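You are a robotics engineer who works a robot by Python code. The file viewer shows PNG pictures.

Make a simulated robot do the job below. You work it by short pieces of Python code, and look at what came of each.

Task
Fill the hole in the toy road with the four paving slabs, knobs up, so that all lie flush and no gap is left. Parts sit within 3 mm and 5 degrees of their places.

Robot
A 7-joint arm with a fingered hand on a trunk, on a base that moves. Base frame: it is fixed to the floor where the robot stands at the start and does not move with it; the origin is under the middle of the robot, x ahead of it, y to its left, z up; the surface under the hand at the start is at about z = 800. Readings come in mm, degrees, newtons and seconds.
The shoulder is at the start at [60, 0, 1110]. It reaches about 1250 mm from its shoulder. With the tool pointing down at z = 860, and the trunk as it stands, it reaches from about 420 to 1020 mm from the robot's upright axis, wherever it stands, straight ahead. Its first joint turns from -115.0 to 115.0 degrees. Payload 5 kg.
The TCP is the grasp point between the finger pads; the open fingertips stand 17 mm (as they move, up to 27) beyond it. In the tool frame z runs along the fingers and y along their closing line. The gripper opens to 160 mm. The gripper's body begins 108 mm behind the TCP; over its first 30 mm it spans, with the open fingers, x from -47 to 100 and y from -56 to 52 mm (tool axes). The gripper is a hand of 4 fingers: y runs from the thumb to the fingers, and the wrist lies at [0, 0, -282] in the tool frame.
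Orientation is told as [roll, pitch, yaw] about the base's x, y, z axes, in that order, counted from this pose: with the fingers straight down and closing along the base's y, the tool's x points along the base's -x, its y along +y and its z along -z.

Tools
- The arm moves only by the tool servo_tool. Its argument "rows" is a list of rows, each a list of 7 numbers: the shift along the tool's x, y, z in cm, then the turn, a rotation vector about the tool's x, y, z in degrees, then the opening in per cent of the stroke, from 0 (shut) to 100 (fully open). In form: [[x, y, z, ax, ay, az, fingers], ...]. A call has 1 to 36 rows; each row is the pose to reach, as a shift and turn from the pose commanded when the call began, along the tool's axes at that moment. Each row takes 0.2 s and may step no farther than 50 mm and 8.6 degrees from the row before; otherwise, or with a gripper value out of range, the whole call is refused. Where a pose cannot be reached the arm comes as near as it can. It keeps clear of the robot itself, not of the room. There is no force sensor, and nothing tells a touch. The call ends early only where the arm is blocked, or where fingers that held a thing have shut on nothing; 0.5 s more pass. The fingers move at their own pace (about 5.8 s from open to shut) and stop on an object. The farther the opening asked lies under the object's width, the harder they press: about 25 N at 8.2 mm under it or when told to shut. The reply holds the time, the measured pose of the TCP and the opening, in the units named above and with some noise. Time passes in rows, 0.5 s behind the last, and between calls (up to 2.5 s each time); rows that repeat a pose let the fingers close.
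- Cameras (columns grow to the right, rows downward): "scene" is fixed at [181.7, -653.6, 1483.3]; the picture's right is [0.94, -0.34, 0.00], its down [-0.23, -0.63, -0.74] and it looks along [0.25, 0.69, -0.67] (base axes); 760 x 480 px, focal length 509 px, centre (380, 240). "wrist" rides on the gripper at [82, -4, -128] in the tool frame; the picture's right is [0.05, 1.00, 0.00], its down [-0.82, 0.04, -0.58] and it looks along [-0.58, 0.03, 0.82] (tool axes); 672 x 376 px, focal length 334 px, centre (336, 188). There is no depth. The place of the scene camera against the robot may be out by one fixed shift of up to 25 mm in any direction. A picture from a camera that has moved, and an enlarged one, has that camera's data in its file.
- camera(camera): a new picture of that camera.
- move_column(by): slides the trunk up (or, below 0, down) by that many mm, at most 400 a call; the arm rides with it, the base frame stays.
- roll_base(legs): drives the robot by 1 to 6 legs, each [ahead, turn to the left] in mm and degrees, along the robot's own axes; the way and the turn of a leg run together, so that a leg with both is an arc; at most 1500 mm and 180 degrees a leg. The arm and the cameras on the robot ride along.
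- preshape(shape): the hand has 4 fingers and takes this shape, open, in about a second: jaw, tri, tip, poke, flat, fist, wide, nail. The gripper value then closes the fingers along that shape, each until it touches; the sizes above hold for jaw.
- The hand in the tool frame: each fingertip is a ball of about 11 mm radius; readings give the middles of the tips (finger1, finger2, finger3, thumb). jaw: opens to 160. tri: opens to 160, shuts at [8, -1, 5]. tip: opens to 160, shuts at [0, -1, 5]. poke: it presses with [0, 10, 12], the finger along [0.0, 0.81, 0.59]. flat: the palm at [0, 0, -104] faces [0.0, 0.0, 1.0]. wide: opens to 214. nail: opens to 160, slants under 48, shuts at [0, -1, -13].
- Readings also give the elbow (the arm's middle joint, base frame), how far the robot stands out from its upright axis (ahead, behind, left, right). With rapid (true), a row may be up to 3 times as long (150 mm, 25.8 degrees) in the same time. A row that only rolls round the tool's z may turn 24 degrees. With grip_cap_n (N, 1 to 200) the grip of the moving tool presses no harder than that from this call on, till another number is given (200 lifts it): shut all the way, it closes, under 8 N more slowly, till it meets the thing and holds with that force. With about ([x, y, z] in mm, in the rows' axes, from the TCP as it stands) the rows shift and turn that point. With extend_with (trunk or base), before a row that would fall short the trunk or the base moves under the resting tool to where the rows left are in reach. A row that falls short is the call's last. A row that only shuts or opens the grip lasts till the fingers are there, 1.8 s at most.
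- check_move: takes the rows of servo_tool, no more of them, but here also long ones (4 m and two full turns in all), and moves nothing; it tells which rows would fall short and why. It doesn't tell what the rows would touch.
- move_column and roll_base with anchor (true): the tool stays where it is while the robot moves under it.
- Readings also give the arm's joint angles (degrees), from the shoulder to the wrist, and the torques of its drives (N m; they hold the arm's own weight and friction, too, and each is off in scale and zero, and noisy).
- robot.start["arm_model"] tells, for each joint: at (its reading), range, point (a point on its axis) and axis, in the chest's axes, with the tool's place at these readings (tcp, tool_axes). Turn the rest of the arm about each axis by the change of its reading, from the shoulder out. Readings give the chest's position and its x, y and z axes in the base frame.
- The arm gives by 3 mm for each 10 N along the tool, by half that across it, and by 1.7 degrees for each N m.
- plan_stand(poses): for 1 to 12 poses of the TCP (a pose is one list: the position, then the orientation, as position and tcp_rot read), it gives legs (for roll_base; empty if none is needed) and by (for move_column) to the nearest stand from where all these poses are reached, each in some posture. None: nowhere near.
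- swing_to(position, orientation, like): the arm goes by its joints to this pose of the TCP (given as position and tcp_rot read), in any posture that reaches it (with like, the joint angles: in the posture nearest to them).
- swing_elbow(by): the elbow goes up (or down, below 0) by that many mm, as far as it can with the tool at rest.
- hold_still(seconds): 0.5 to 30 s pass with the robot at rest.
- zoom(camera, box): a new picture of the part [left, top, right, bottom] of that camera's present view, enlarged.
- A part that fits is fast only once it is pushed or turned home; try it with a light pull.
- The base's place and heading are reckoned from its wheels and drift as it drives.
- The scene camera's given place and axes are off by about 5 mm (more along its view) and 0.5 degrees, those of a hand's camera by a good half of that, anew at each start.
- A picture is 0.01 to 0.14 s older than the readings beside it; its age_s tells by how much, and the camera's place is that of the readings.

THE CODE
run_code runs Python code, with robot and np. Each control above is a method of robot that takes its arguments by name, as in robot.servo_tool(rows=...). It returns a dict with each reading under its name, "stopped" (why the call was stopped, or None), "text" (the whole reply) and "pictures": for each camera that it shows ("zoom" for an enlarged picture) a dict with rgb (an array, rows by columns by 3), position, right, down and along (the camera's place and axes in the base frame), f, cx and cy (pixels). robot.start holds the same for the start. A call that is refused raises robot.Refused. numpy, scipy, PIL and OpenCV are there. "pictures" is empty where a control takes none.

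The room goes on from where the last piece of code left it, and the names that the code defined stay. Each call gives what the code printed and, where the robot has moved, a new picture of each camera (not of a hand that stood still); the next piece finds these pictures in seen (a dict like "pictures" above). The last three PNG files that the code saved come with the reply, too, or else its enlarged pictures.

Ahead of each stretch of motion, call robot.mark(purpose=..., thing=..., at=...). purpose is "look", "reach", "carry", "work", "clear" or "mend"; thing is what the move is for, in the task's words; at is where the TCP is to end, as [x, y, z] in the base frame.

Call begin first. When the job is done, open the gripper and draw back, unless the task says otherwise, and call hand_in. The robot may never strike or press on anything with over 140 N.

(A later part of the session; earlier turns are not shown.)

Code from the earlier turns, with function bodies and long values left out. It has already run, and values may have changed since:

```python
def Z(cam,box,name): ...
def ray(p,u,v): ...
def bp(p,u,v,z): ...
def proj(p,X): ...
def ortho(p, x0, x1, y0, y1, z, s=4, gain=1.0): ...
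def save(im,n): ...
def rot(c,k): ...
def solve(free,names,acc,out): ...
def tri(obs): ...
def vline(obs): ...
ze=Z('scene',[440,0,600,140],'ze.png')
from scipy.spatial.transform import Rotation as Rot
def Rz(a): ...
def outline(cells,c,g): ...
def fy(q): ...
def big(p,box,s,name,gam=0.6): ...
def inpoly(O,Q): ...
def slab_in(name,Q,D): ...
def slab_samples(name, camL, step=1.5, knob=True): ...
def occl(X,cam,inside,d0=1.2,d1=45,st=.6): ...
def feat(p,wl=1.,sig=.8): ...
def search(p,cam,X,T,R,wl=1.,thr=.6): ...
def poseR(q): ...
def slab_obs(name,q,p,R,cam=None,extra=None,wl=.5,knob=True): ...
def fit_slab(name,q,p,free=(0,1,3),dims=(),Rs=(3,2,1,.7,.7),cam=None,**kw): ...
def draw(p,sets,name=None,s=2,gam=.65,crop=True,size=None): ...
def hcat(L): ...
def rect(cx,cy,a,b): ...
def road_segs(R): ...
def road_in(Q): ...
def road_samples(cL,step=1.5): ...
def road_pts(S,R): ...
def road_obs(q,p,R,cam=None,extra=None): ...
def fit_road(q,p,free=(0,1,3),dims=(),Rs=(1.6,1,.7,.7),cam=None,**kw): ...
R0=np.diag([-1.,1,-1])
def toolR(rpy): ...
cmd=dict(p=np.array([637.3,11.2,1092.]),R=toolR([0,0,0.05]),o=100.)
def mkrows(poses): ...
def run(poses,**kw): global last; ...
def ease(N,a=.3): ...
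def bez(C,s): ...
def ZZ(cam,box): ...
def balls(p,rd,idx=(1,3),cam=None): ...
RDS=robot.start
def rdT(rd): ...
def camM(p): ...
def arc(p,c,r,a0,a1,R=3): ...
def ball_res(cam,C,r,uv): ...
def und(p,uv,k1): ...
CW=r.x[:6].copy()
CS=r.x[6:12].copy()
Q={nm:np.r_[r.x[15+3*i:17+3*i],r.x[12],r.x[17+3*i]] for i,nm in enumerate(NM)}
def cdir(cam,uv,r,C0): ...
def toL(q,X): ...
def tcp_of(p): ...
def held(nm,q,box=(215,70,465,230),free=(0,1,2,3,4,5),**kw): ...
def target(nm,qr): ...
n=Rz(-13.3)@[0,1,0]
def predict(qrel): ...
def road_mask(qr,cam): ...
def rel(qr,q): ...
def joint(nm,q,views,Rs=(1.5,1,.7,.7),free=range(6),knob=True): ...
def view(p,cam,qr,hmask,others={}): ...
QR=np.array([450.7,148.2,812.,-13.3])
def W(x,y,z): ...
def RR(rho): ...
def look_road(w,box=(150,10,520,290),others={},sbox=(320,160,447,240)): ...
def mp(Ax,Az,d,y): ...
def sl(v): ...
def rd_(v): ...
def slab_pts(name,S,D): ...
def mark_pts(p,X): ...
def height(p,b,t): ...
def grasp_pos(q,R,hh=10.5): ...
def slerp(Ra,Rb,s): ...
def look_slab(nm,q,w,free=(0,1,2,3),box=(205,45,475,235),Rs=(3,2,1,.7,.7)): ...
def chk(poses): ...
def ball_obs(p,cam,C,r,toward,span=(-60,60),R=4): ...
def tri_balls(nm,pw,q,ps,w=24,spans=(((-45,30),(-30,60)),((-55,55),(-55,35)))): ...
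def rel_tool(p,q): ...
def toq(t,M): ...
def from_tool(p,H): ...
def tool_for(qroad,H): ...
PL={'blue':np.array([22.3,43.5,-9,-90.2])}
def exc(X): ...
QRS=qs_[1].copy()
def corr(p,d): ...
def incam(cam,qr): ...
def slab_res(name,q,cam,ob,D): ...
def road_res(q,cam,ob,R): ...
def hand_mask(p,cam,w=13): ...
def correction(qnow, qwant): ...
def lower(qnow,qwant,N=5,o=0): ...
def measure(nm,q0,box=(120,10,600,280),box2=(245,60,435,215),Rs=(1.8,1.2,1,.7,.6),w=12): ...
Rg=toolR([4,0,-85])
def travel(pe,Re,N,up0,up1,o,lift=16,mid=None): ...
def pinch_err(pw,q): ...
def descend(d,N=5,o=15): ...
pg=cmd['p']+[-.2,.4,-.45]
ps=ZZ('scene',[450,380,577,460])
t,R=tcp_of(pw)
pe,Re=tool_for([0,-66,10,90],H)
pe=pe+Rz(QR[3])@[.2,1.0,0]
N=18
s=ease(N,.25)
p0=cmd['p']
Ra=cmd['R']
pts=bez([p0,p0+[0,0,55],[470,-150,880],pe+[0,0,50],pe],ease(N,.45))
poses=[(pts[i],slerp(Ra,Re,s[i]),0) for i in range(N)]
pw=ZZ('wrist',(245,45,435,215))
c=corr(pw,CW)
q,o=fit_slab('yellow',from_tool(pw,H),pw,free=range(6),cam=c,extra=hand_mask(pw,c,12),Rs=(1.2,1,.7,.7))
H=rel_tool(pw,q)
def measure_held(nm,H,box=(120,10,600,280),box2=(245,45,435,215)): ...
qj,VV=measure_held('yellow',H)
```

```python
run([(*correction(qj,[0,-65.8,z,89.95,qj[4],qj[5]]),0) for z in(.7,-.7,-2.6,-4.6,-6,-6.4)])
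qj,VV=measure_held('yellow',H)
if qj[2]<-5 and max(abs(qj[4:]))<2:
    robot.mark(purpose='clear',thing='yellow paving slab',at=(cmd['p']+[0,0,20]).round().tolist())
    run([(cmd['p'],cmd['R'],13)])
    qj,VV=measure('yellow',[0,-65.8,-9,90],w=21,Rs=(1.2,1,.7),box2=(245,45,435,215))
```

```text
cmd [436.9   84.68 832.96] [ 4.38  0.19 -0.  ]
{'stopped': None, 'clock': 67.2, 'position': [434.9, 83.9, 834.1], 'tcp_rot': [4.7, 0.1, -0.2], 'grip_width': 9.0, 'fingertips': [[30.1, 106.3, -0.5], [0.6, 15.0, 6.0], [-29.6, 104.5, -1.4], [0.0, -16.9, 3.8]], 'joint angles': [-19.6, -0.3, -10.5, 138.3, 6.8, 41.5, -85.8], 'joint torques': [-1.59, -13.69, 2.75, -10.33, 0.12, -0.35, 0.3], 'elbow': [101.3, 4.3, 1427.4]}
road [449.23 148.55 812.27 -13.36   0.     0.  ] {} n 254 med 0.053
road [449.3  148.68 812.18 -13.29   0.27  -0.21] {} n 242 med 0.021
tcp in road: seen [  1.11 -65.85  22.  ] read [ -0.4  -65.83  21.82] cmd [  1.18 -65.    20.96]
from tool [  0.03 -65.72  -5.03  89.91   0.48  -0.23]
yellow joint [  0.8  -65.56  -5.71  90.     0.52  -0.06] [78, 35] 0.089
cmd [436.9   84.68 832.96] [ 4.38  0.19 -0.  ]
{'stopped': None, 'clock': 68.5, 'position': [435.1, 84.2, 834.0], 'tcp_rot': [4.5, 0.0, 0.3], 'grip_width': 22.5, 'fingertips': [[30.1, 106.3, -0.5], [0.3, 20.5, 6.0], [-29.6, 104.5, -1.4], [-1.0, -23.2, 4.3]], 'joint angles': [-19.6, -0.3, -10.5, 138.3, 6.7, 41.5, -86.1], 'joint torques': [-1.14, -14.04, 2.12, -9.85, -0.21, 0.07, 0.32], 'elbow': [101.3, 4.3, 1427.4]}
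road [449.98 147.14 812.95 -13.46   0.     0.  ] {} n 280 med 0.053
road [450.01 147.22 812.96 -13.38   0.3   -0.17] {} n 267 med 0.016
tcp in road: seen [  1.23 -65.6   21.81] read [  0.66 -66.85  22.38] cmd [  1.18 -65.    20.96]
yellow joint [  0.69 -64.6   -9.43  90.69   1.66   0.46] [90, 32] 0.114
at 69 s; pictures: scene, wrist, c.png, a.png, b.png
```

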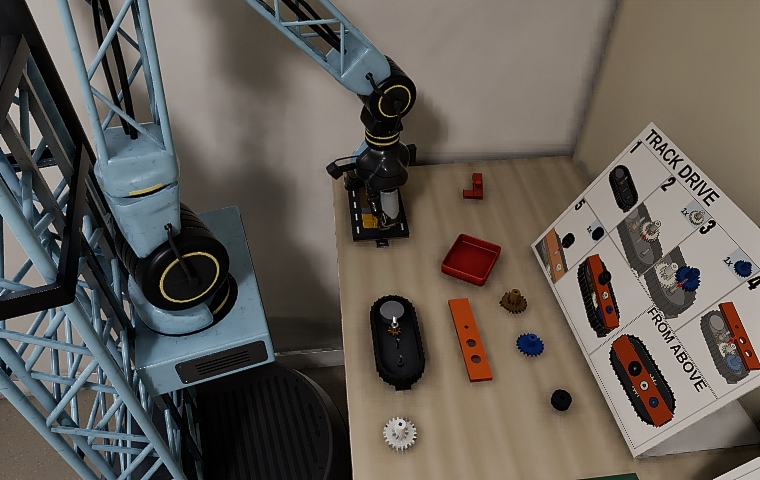

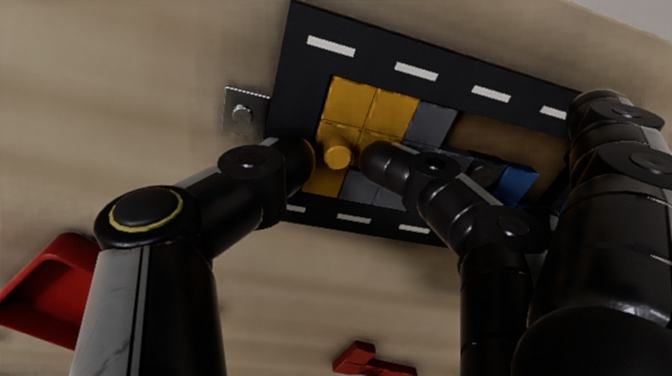

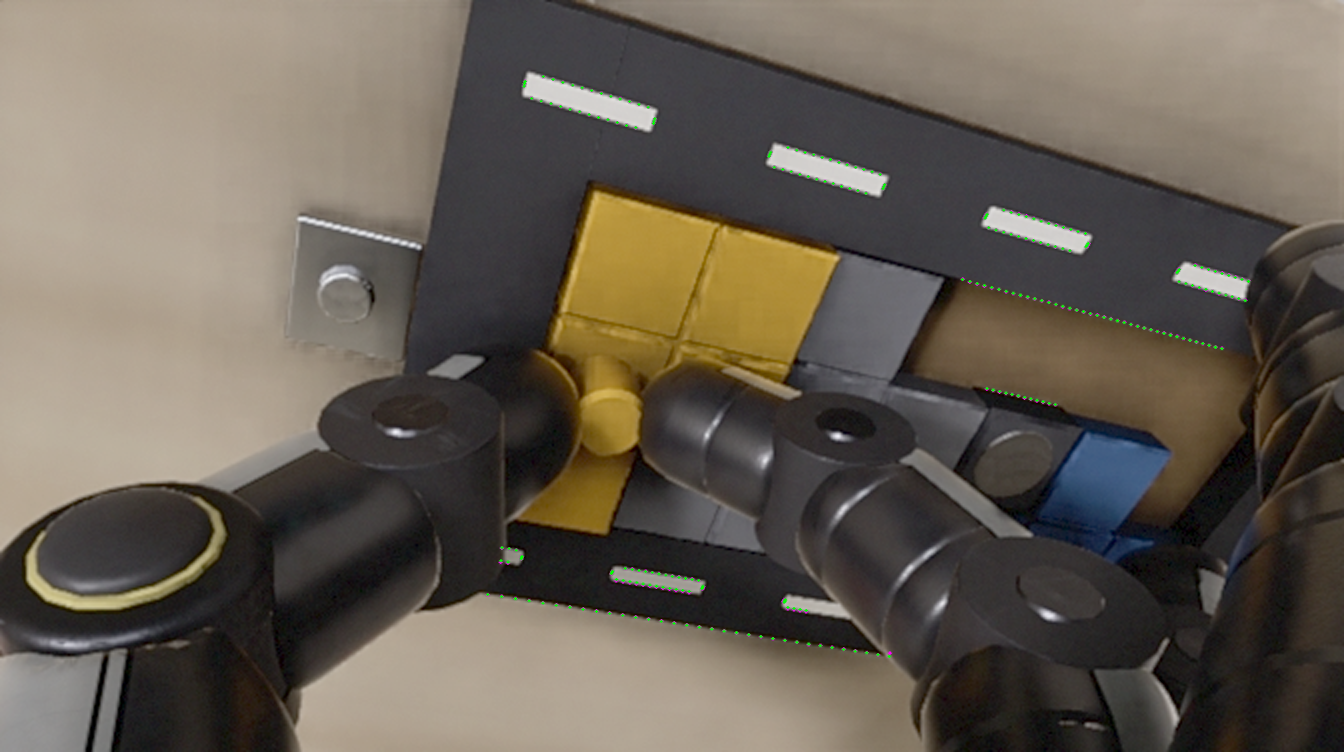

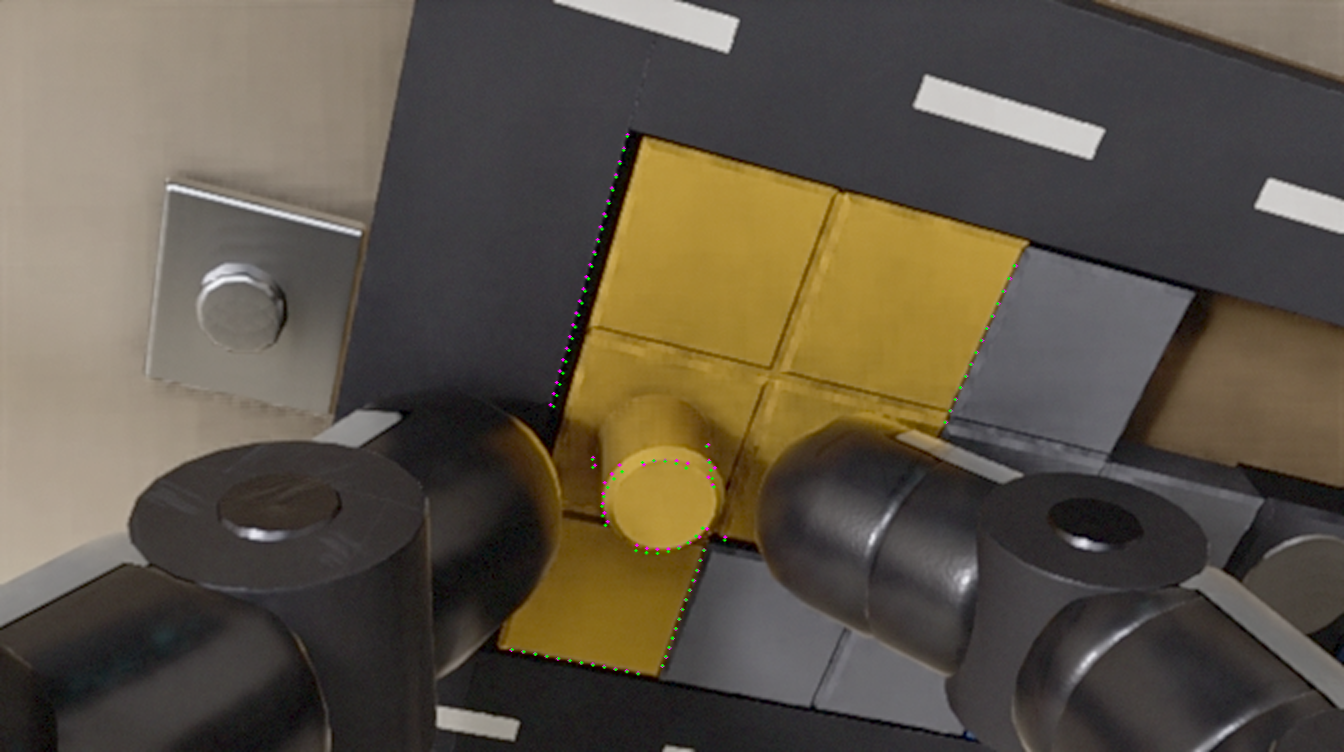

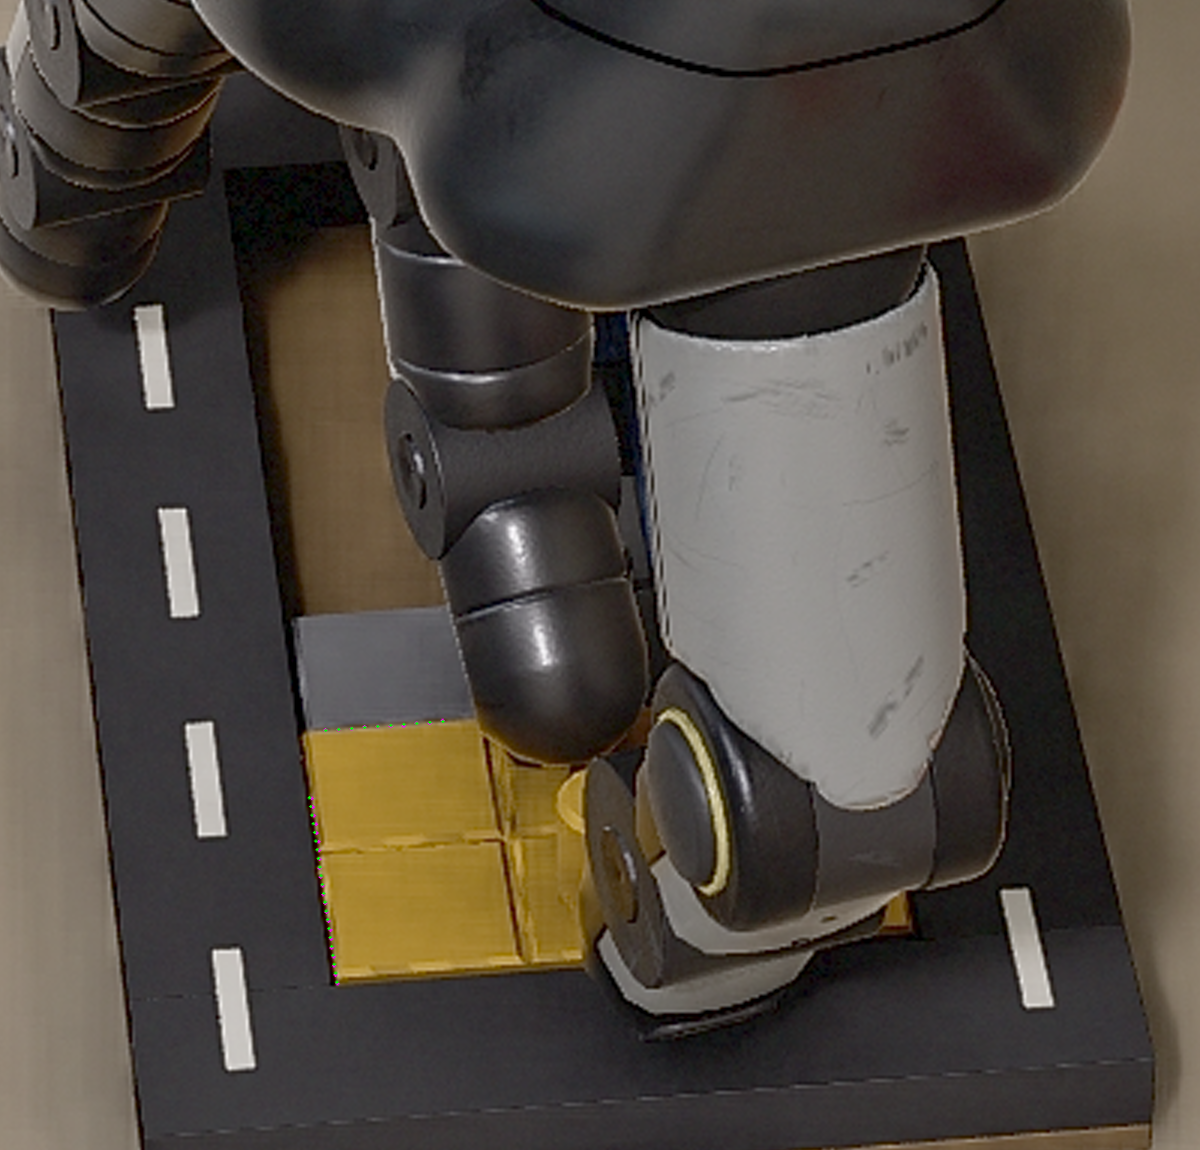

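```python
Q['red']=np.array([683.2,130.,799.5,-26.5])
Rg=toolR([4,0,51]);pg=grasp_pos(Q['red'],Rg,11.7)+[.8,1,.5]
robot.mark(purpose='reach',thing='red paving slab',at=pg.round().tolist())
HP=np.array([[43,137,-15],[-43,137,-15],[108,15,-140],[108,-22,-140],[0,-80,-45],[-62,0,-150],[50,60,-167],[-50,60,-167]])
def wallgap(poses): return round(418-max(((p+HP@R.T)@n).max() for p,R,o in poses),1)
poses=travel(pg+[0,0,22],Rg,12,30,40,15,mid=[570,85,880]);chk(poses);print('wall gap',wallgap(poses));assert wallgap(poses)>20
run(poses)
pw,q,o=look_slab('red',Q['red'],24,Rs=(5,3,2,1,.7));draw(pw,[o],'a.png',crop=False)
ps=ZZ('scene',(320,160,447,240));PL['yellow']=np.array([0,-65.3,-9,90,0,0]);oo=[]
for k in PL:
    vs=view(ps,corr(ps,CS),QRS,None,{a:b for a,b in PL.items() if a!=k})
    PL[k],os_=joint(k,PL[k],[vs],free=(0,1,3),Rs=(.7,.6));oo+=os_
draw(ps,oo,'b.png',s=4);
```

```text
every row is in reach
fingertips at the last pose, as now bent (base frame): [[582.0, 172.0, 858.0], [667.0, 143.0, 845.0], [621.0, 219.0, 858.0], [701.0, 115.0, 844.0]]
wall gap 31.1
cmd [684.67 131.1  849.18] [ 4.  0. 51.]
{'stopped': None, 'clock': 71.7, 'position': [684.0, 130.5, 849.6], 'tcp_rot': [3.9, 0.0, 50.9], 'grip_width': 24.8, 'fingertips': [[29.7, 125.4, -15.1], [0.7, 22.1, 6.0], [-30.4, 125.3, -15.9], [0.4, -24.2, 3.6]], 'joint angles': [-16.8, 25.1, -8.2, 100.7, 7.6, 57.2, -135.9], 'joint torques': [-1.83, -32.82, 1.3, -12.46, 0.11, 0.12, 0.31], 'elbow': [302.3, 68.4, 1364.0]}
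red [682.45 130.02 799.71 -26.48   0.     0.  ] {} n 201 med 0.046
 tcp [682.73 131.38 850.14] tcp-cmd [-1.94  0.28  0.96] pinch point - knob foot [-0.38  1.25 34.95]
blue joint [ 22.11  42.24  -9.   -90.09   0.     0.  ] [116] 0.111
grey joint [ -0.17 -21.32  -9.    89.85   0.     0.  ] [112] 0.086
yellow joint [ -0.27 -64.36  -9.    90.12   0.     0.  ] [100] 0.083
at 72 s; pictures: scene, wrist, a.png, b.png
```

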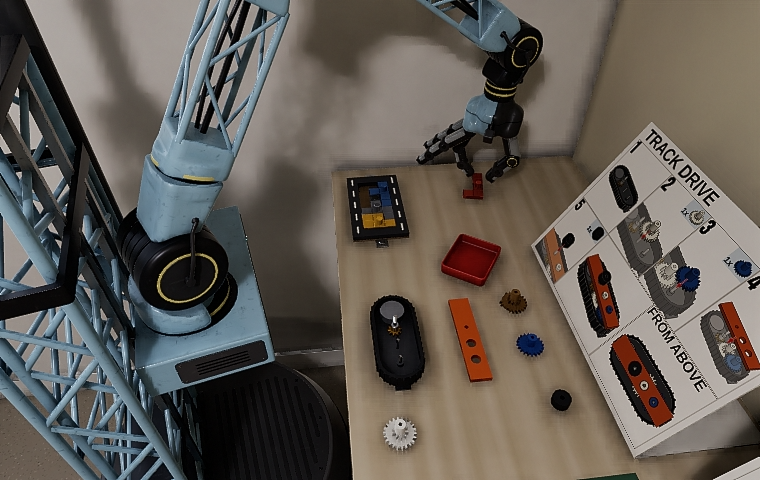

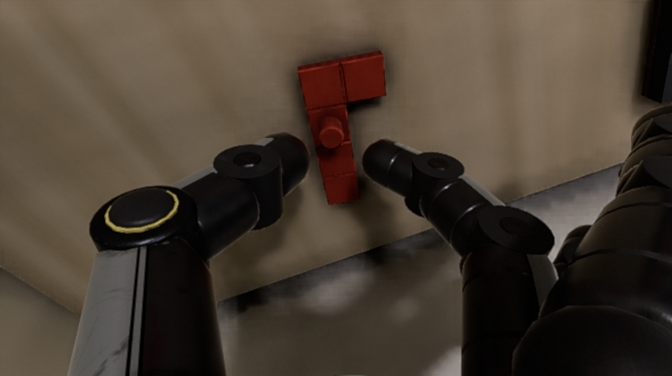

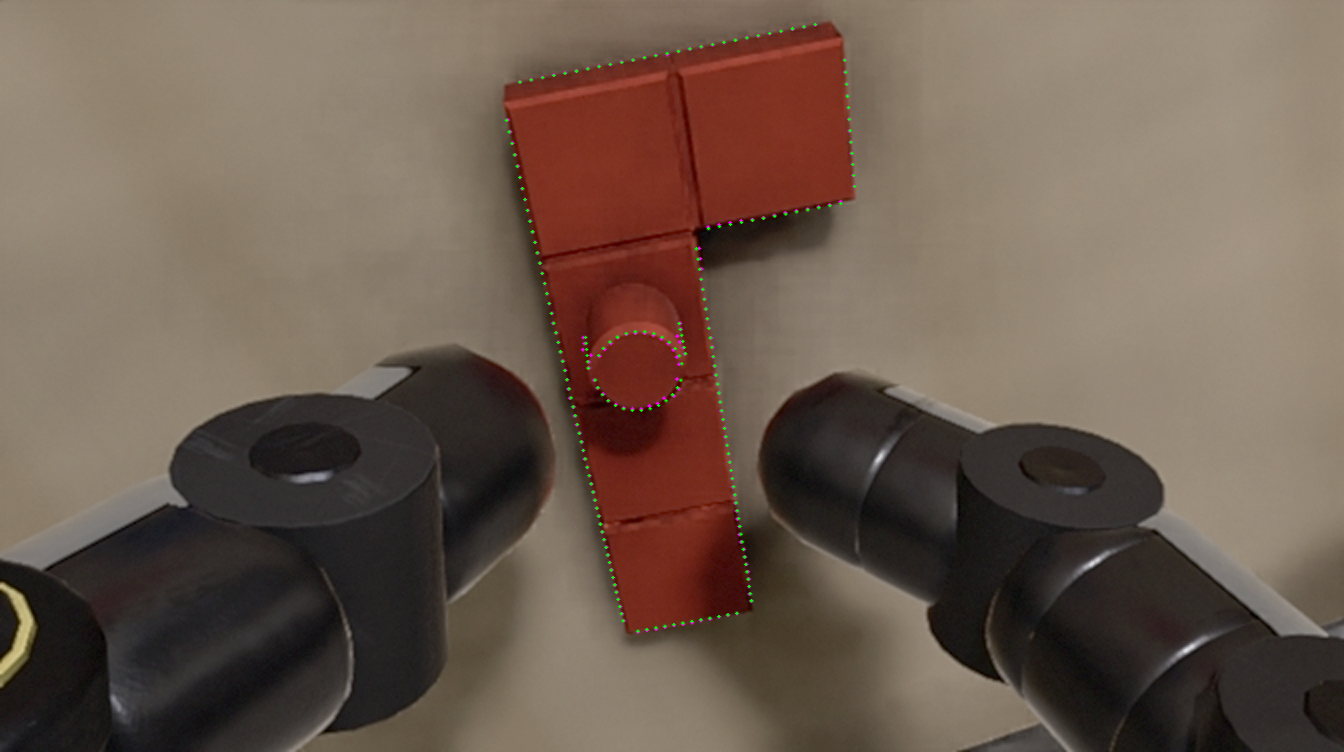

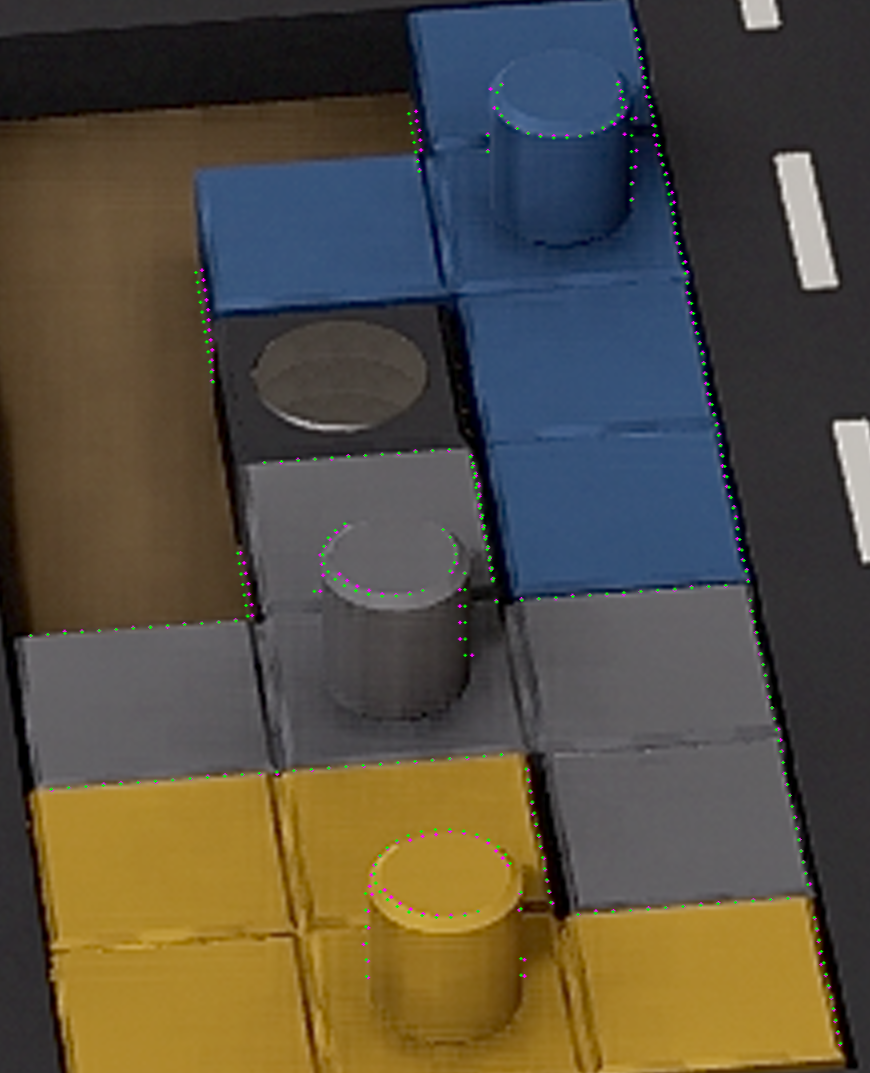

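```python
PL['blue']=np.array([22.2,43.5,-9,-90.1,0,0])
run(descend([0,0,12.0]-pinch_err(pw,q)))
pw,q,o=look_slab('red',q,24,Rs=(2,1.5,1,.7));draw(pw,[o],'a.png',crop=False)
ps=ZZ('scene',[420,140,547,220]);draw(ps,[],'b.png',crop=False);tri_balls('red',pw,q,ps);
```

```text
cmd [685.05 129.85 826.24] [ 4.  0. 51.]
{'stopped': None, 'clock': 73.1, 'position': [684.1, 128.4, 827.6], 'tcp_rot': [3.9, 0.0, 50.8], 'grip_width': 24.8, 'fingertips': [[29.7, 125.4, -15.1], [0.7, 22.1, 6.0], [-30.4, 125.3, -15.9], [0.4, -24.2, 3.6]], 'joint angles': [-16.3, 26.5, -7.7, 101.9, 7.8, 54.7, -136.2], 'joint torques': [-1.55, -33.24, 1.31, -12.05, 0.02, 0.1, 0.25], 'elbow': [313.1, 67.5, 1359.1]}
red [683.6  128.43 798.56 -26.45   0.     0.  ] {} n 193 med 0.098
 tcp [683.57 128.36 825.81] tcp-cmd [-1.47 -1.5  -0.43] pinch point - knob foot [-0.69 -0.18 11.77]
red [683.79 130.85 799.3  -26.42] {} n 166 med 0.089
ball 13 [24.36 -5.47 20.13] model [23.79 -6.44 20.57] 0.19
ball 11 [-23.32   5.2   20.08] model [-23.07   4.08  21.83] 0.11
line offset from knob axis -0.01744779475624509
at 73 s; pictures: scene, wrist, a.png, b.png, c.png
```

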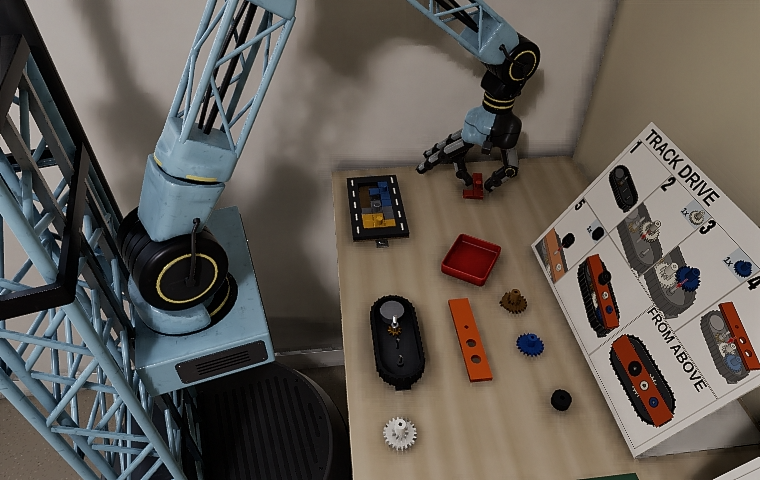

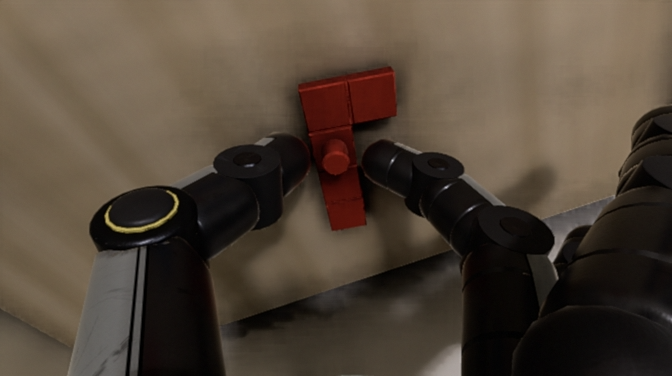

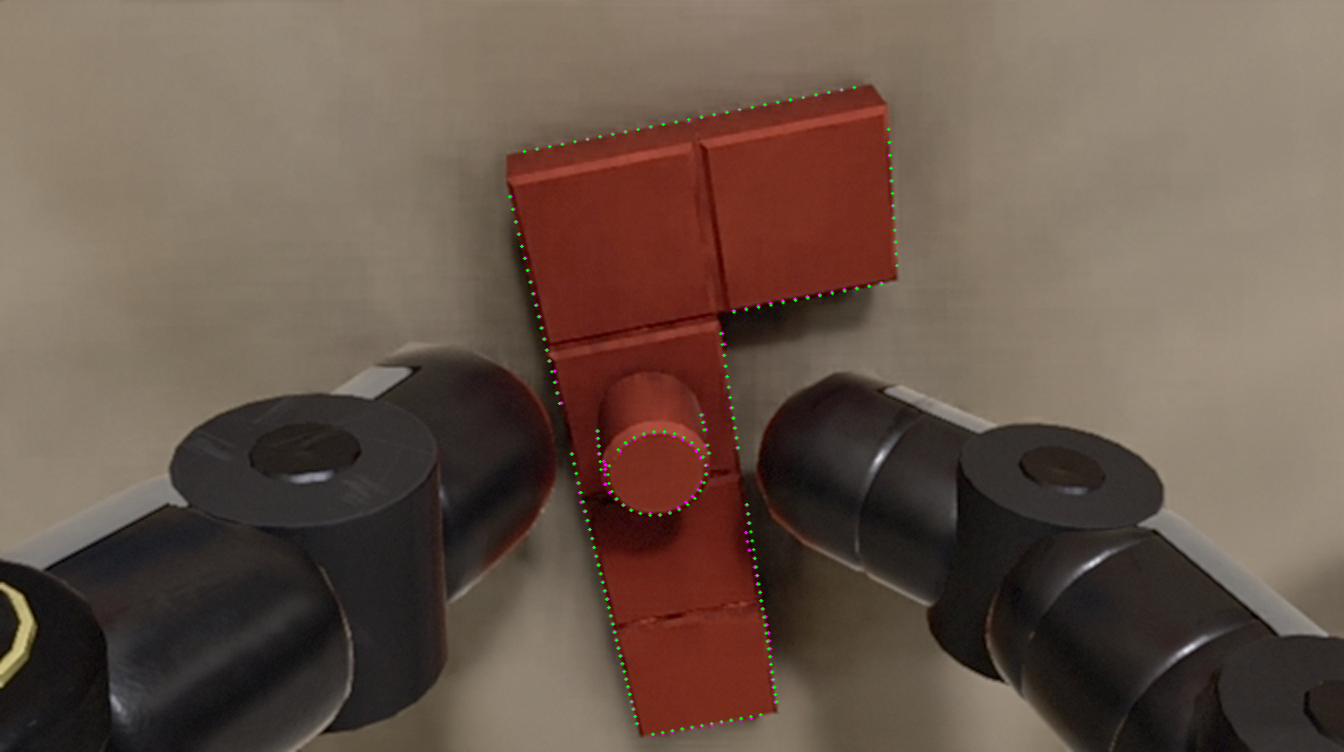

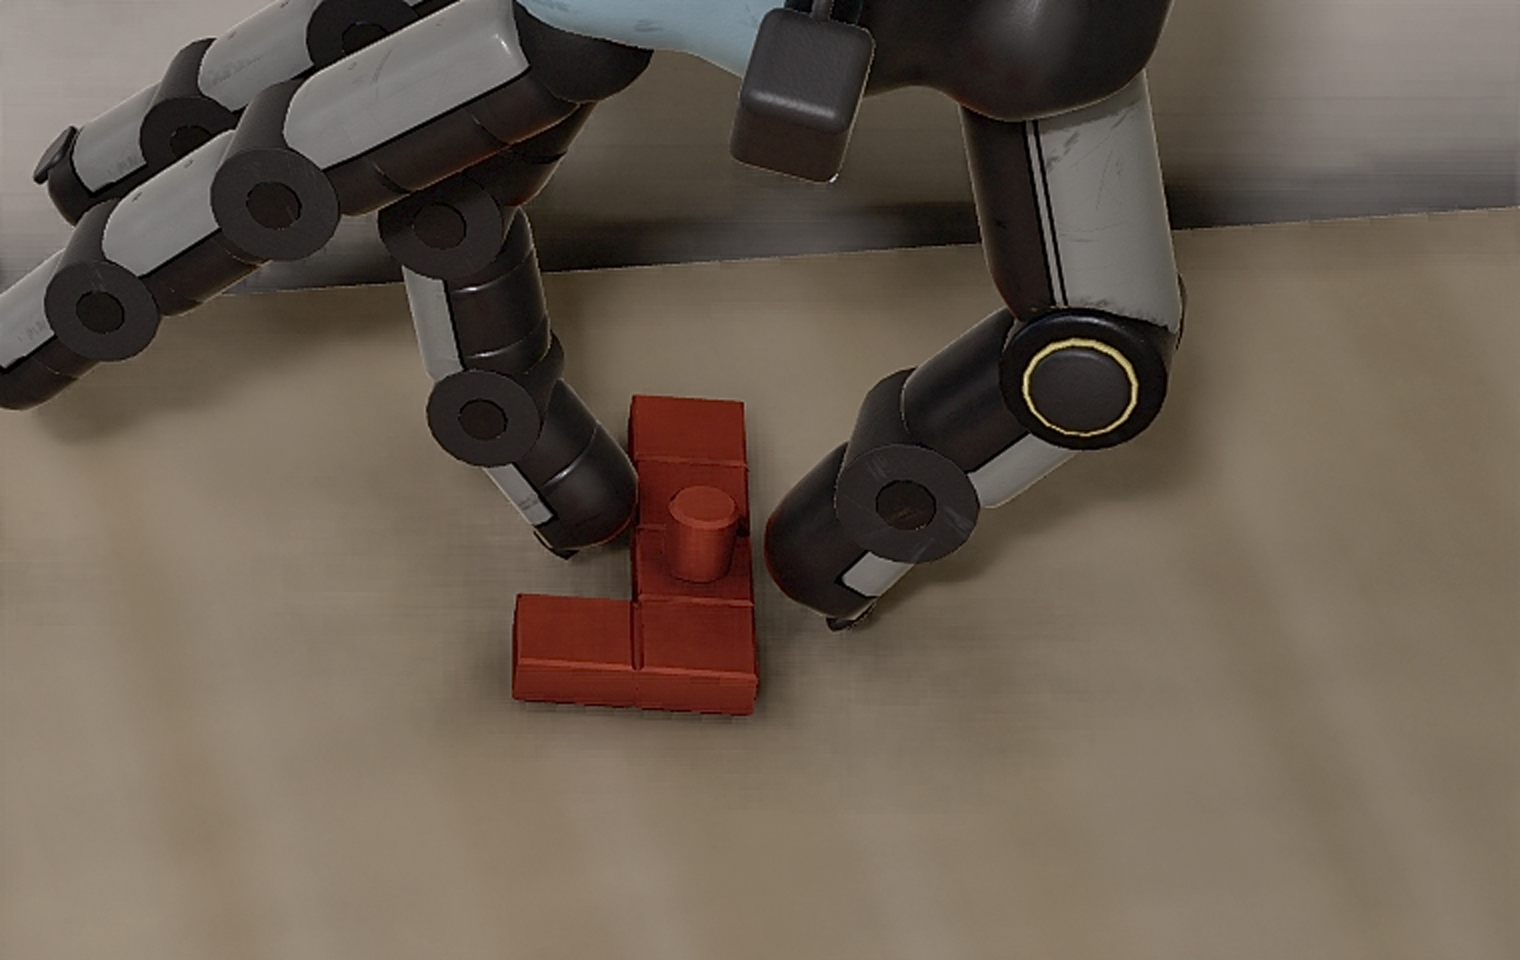

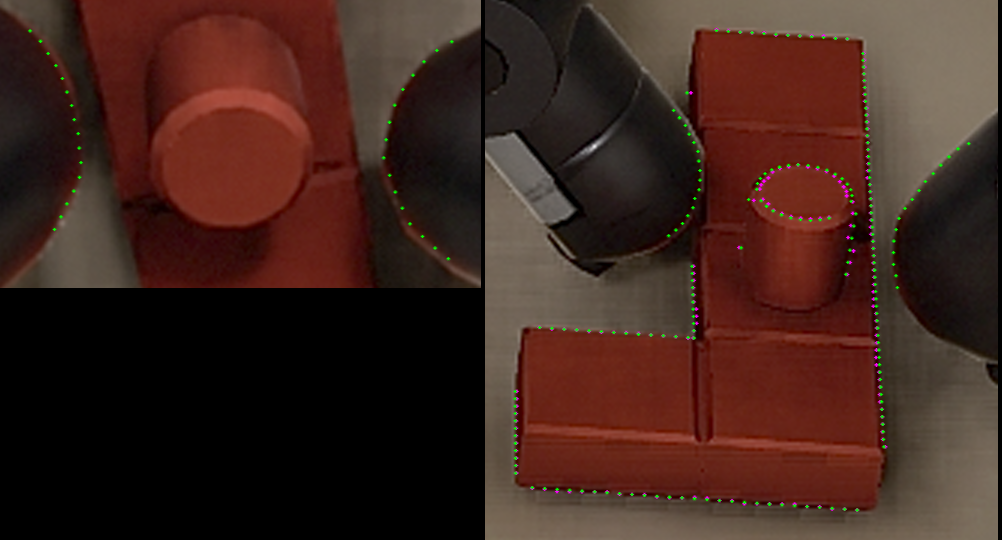

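```python
pg=cmd['p']+[.4,.15,-.1]
run([(pg,Rg,12),(pg,Rg,0)],grip_cap_n=4)
H=rel_tool(pw,q);H=(H[0]+[.4,-.3,-.1],H[1])
def refit_held(nm,H,box=(245,45,435,235)):
    pw=ZZ('wrist',box);c=corr(pw,CW)
    q,o=fit_slab(nm,from_tool(pw,H),pw,free=range(6),cam=c,extra=hand_mask(pw,c,12),Rs=(1.4,1,.7,.7));H=rel_tool(pw,q);print(H[0]);draw(pw,[o],'a.png',crop=False);return H
H=refit_held('red',H)
pe,Re=tool_for([-22,44.3,10,180,1.5,0],H);pe=pe+Rz(QR[3])@[.2,.9,0]
e0=np.array([4,0,51.]);e1=Rot.from_matrix(Re@R0).as_euler('xyz',degrees=True);print(e1)
N=27;sr=np.r_[ease(24,.16),1,1,1];p0=cmd['p']+[0,0,3]
pts=bez([p0,p0+[0,0,60],(p0+pe)/2-95*n+[0,0,25],pe+[0,0,45],pe],ease(N,.25)*.9+.1*np.sin(np.pi/2*np.arange(1,N+1)/N))
poses=[(cmd['p']+[0,0,dz],Rg,0) for dz in(.8,3)]+[(pts[i],toolR(e0+(e1-e0)*sr[i]),0) for i in range(N)]
chk(poses);print(wallgap(poses));print(np.array([toL(QR,p+R@H[0]) for p,R,o in poses]).round(0).tolist())
```

```text
cmd [685.45 130.   826.14] [ 4.  0. 51.]
{'stopped': None, 'clock': 75.3, 'position': [684.9, 128.2, 826.6], 'tcp_rot': [3.9, 0.0, 50.8], 'grip_width': 7.6, 'fingertips': [[29.4, 115.1, -6.5], [0.2, 13.4, 7.4], [-29.9, 113.7, -7.3], [0.2, -18.6, 4.3]], 'joint angles': [-16.3, 26.5, -7.7, 101.7, 7.8, 54.8, -136.3], 'joint torques': [-1.65, -33.46, 1.33, -12.62, -0.05, 0.22, 0.33], 'elbow': [311.2, 70.6, 1356.7]}
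red [683.48 129.26 798.51 -27.62   0.14  -0.3 ] {} n 144 med 0.038
[ 0.40619581 -1.99556956 27.12594006]
[   3.78685046    1.75547073 -114.76549452]
every row is in reach
fingertips at the last pose, as now bent (base frame): [[554.0, 173.0, 865.0], [451.0, 188.0, 844.0], [528.0, 119.0, 863.0], [422.0, 201.0, 845.0]]
8.3
[[233.0, 36.0, -12.0], [233.0, 36.0, -10.0], [232.0, 36.0, -8.0], [232.0, 36.0, -5.0], [231.0, 35.0, 1.0], [227.0, 32.0, 8.0], [219.0, 28.0, 15.0], [207.0, 23.0, 21.0], [194.0, 18.0, 25.0], [180.0, 13.0, 28.0], [166.0, 10.0, 31.0], [152.0, 7.0, 32.0], [137.0, 6.0, 34.0], [123.0, 5.0, 35.0], [109.0, 5.0, 35.0], [94.0, 5.0, 36.0], [80.0, 7.0, 36.0], [66.0, 9.0, 36.0], [52.0, 12.0, 36.0], [39.0, 16.0, 36.0], [26.0, 21.0, 35.0], [13.0, 26.0, 33.0], [1.0, 32.0, 31.0], [-10.0, 37.0, 27.0], [-17.0, 42.0, 22.0], [-21.0, 44.0, 16.0], [-22.0, 45.0, 12.0], [-22.0, 45.0, 10.0], [-22.0, 45.0, 10.0]]
at 75 s; pictures: scene, wrist, a.png
```

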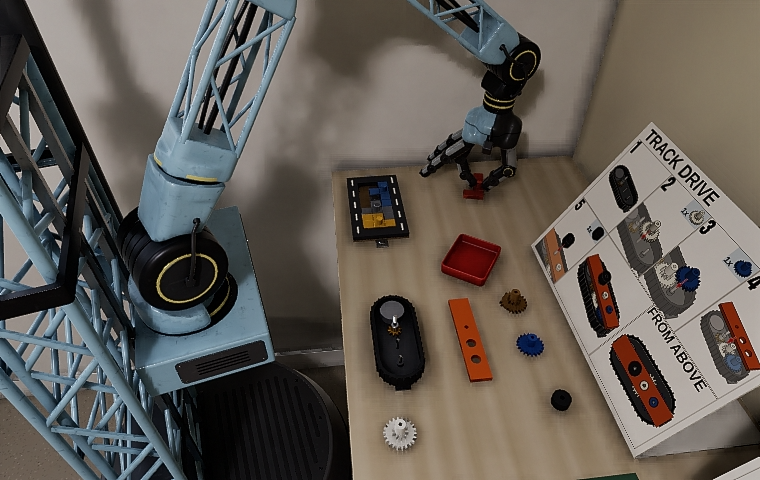

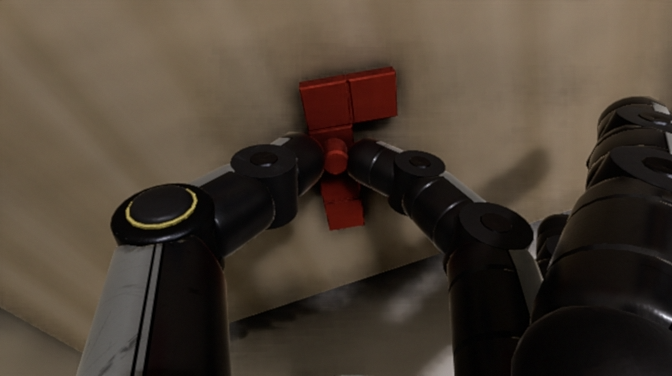

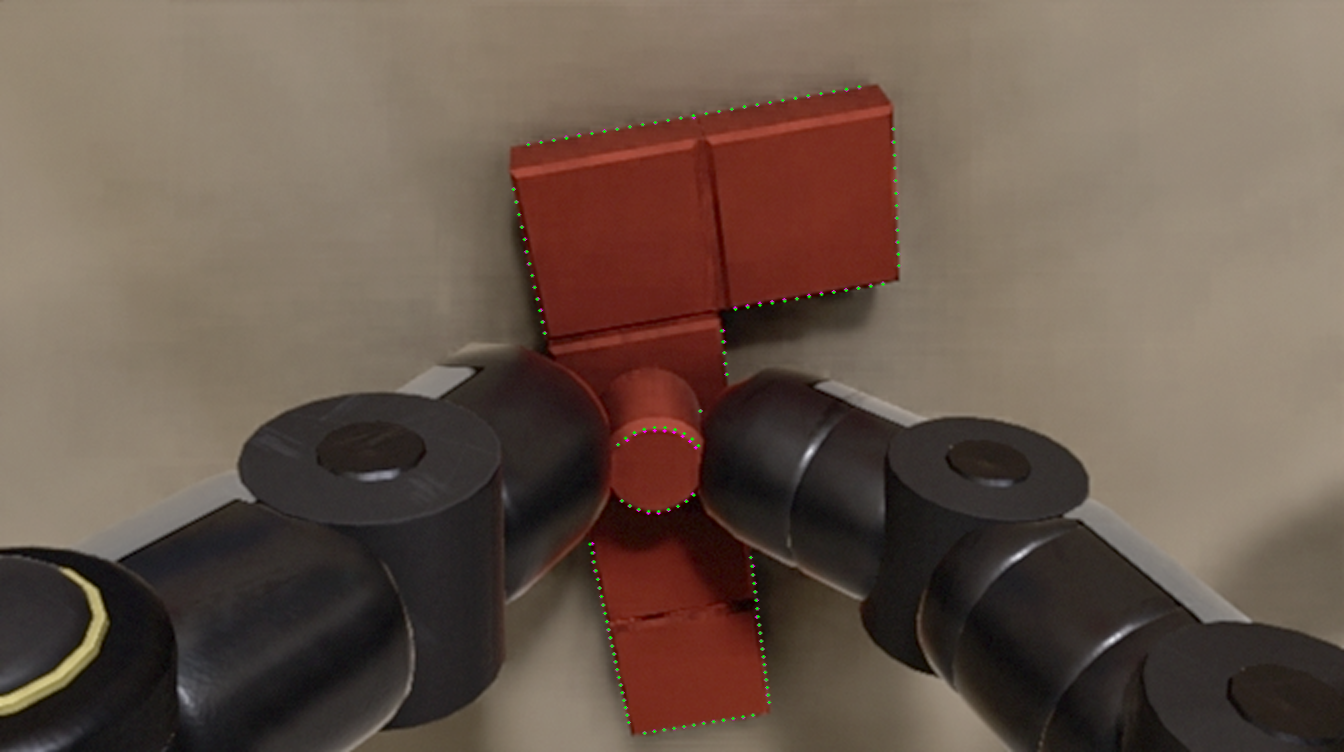

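```python
HP[:2,1]=127
pts=bez([p0,p0+[0,0,60]-12*n,(p0+pe)/2-125*n+[0,0,25],pe+[0,0,45],pe],ease(N,.25)*.9+.1*np.sin(np.pi/2*np.arange(1,N+1)/N))
poses=[(cmd['p']+[0,0,dz],Rg,0) for dz in(.8,3)]+[(pts[i],toolR(e0+(e1-e0)*sr[i]),0) for i in range(N)]
G=418-np.array([(p+HP@R.T)@n for p,R,o in poses]);print(G.min(0).round(),G.argmin(0))
print('blue placing had',(418-(W(9,44,24)+HP@RR(10).T)@n).round())
# size of the hand camera's body, from the start picture
c=corr(ze,CS);t,R=rdT(RDS)
for uv in[(180,30),(205,8),(222,86),(250,66)]:
    o_,d=ray(c,*uv);oT=(o_-t)@R;dT=d@R
    print(uv,[(oT+dT*(y-oT[1])/dT[1]).round() for y in(-15,7)])
```

```text
[ 47.  23.  26.  18. 111.  82.  92.  68.] [13  6 28 28 28  0 28  0]
blue placing had [ 83. 169.  18.  18. 126. 188.  76. 176.]
(180, 30) [array([ 112.,  -15., -152.]), array([ 100.,    7., -144.])]
(205, 8) [array([ 101.,  -15., -159.]), array([  89.,    7., -151.])]
(222, 86) [array([  89.,  -15., -127.]), array([  77.,    7., -119.])]
(250, 66) [array([  78.,  -15., -134.]), array([  64.,    7., -125.])]
at 75 s; pictures: none, as the robot has not moved
```

```python
robot.mark(purpose='carry',thing='red paving slab',at=W(-22,44,22).round().tolist())
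chk(poses);run(poses)
H=refit_held('red',H)
qj,VV=measure_held('red',H,box=(170,0,540,320),box2=(245,45,435,235))
```

```text
every row is in reach
fingertips at the last pose, as now bent (base frame): [[554.0, 173.0, 865.0], [451.0, 188.0, 844.0], [528.0, 119.0, 863.0], [422.0, 201.0, 845.0]]
cmd [439.55 195.99 849.17] [   3.79    1.76 -114.77]
{'stopped': "stopped in row 22: the arm was blocked (arm near the robot's body); the commanded pose is now the measured one", 'clock': 80.1, 'position': [487.0, 145.4, 874.2], 'tcp_rot': [3.6, 1.4, -82.9], 'grip_width': 6.8, 'fingertips': [[29.6, 105.1, 0.0], [0.8, 14.7, 6.9], [-29.9, 105.6, -1.2], [0.4, -17.3, 3.4]], 'joint angles': [-33.8, 1.8, -15.7, 129.7, 1.7, 44.8, 9.9], 'joint torques': [-1.36, -16.64, 2.05, -12.25, -0.18, -0.45, 0.3], 'elbow': [114.0, 20.2, 1426.3]}
red [ 485.32  148.39  845.13 -162.11    1.18    3.17] {} n 141 med 0.126
[ 0.52903194 -2.26143722 27.29543038]
road [450.42 148.93 810.58 -13.31   0.     0.  ] {} n 203 med 0.161
road [450.33 148.86 810.61 -13.28   0.15  -0.56] {} n 204 med 0.145
tcp in road: seen [35.66  6.88 61.54] read [34.6   7.15 60.49] cmd [-21.85  43.95  37.17]
from tool [  34.47    7.74   34.18 -148.83    0.15    3.87]
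red joint [  34.6     7.82   34.27 -148.55    0.39    3.24] [141, 116] 0.168
at 80 s; pictures: scene, wrist, c.png, a.png, b.png
```

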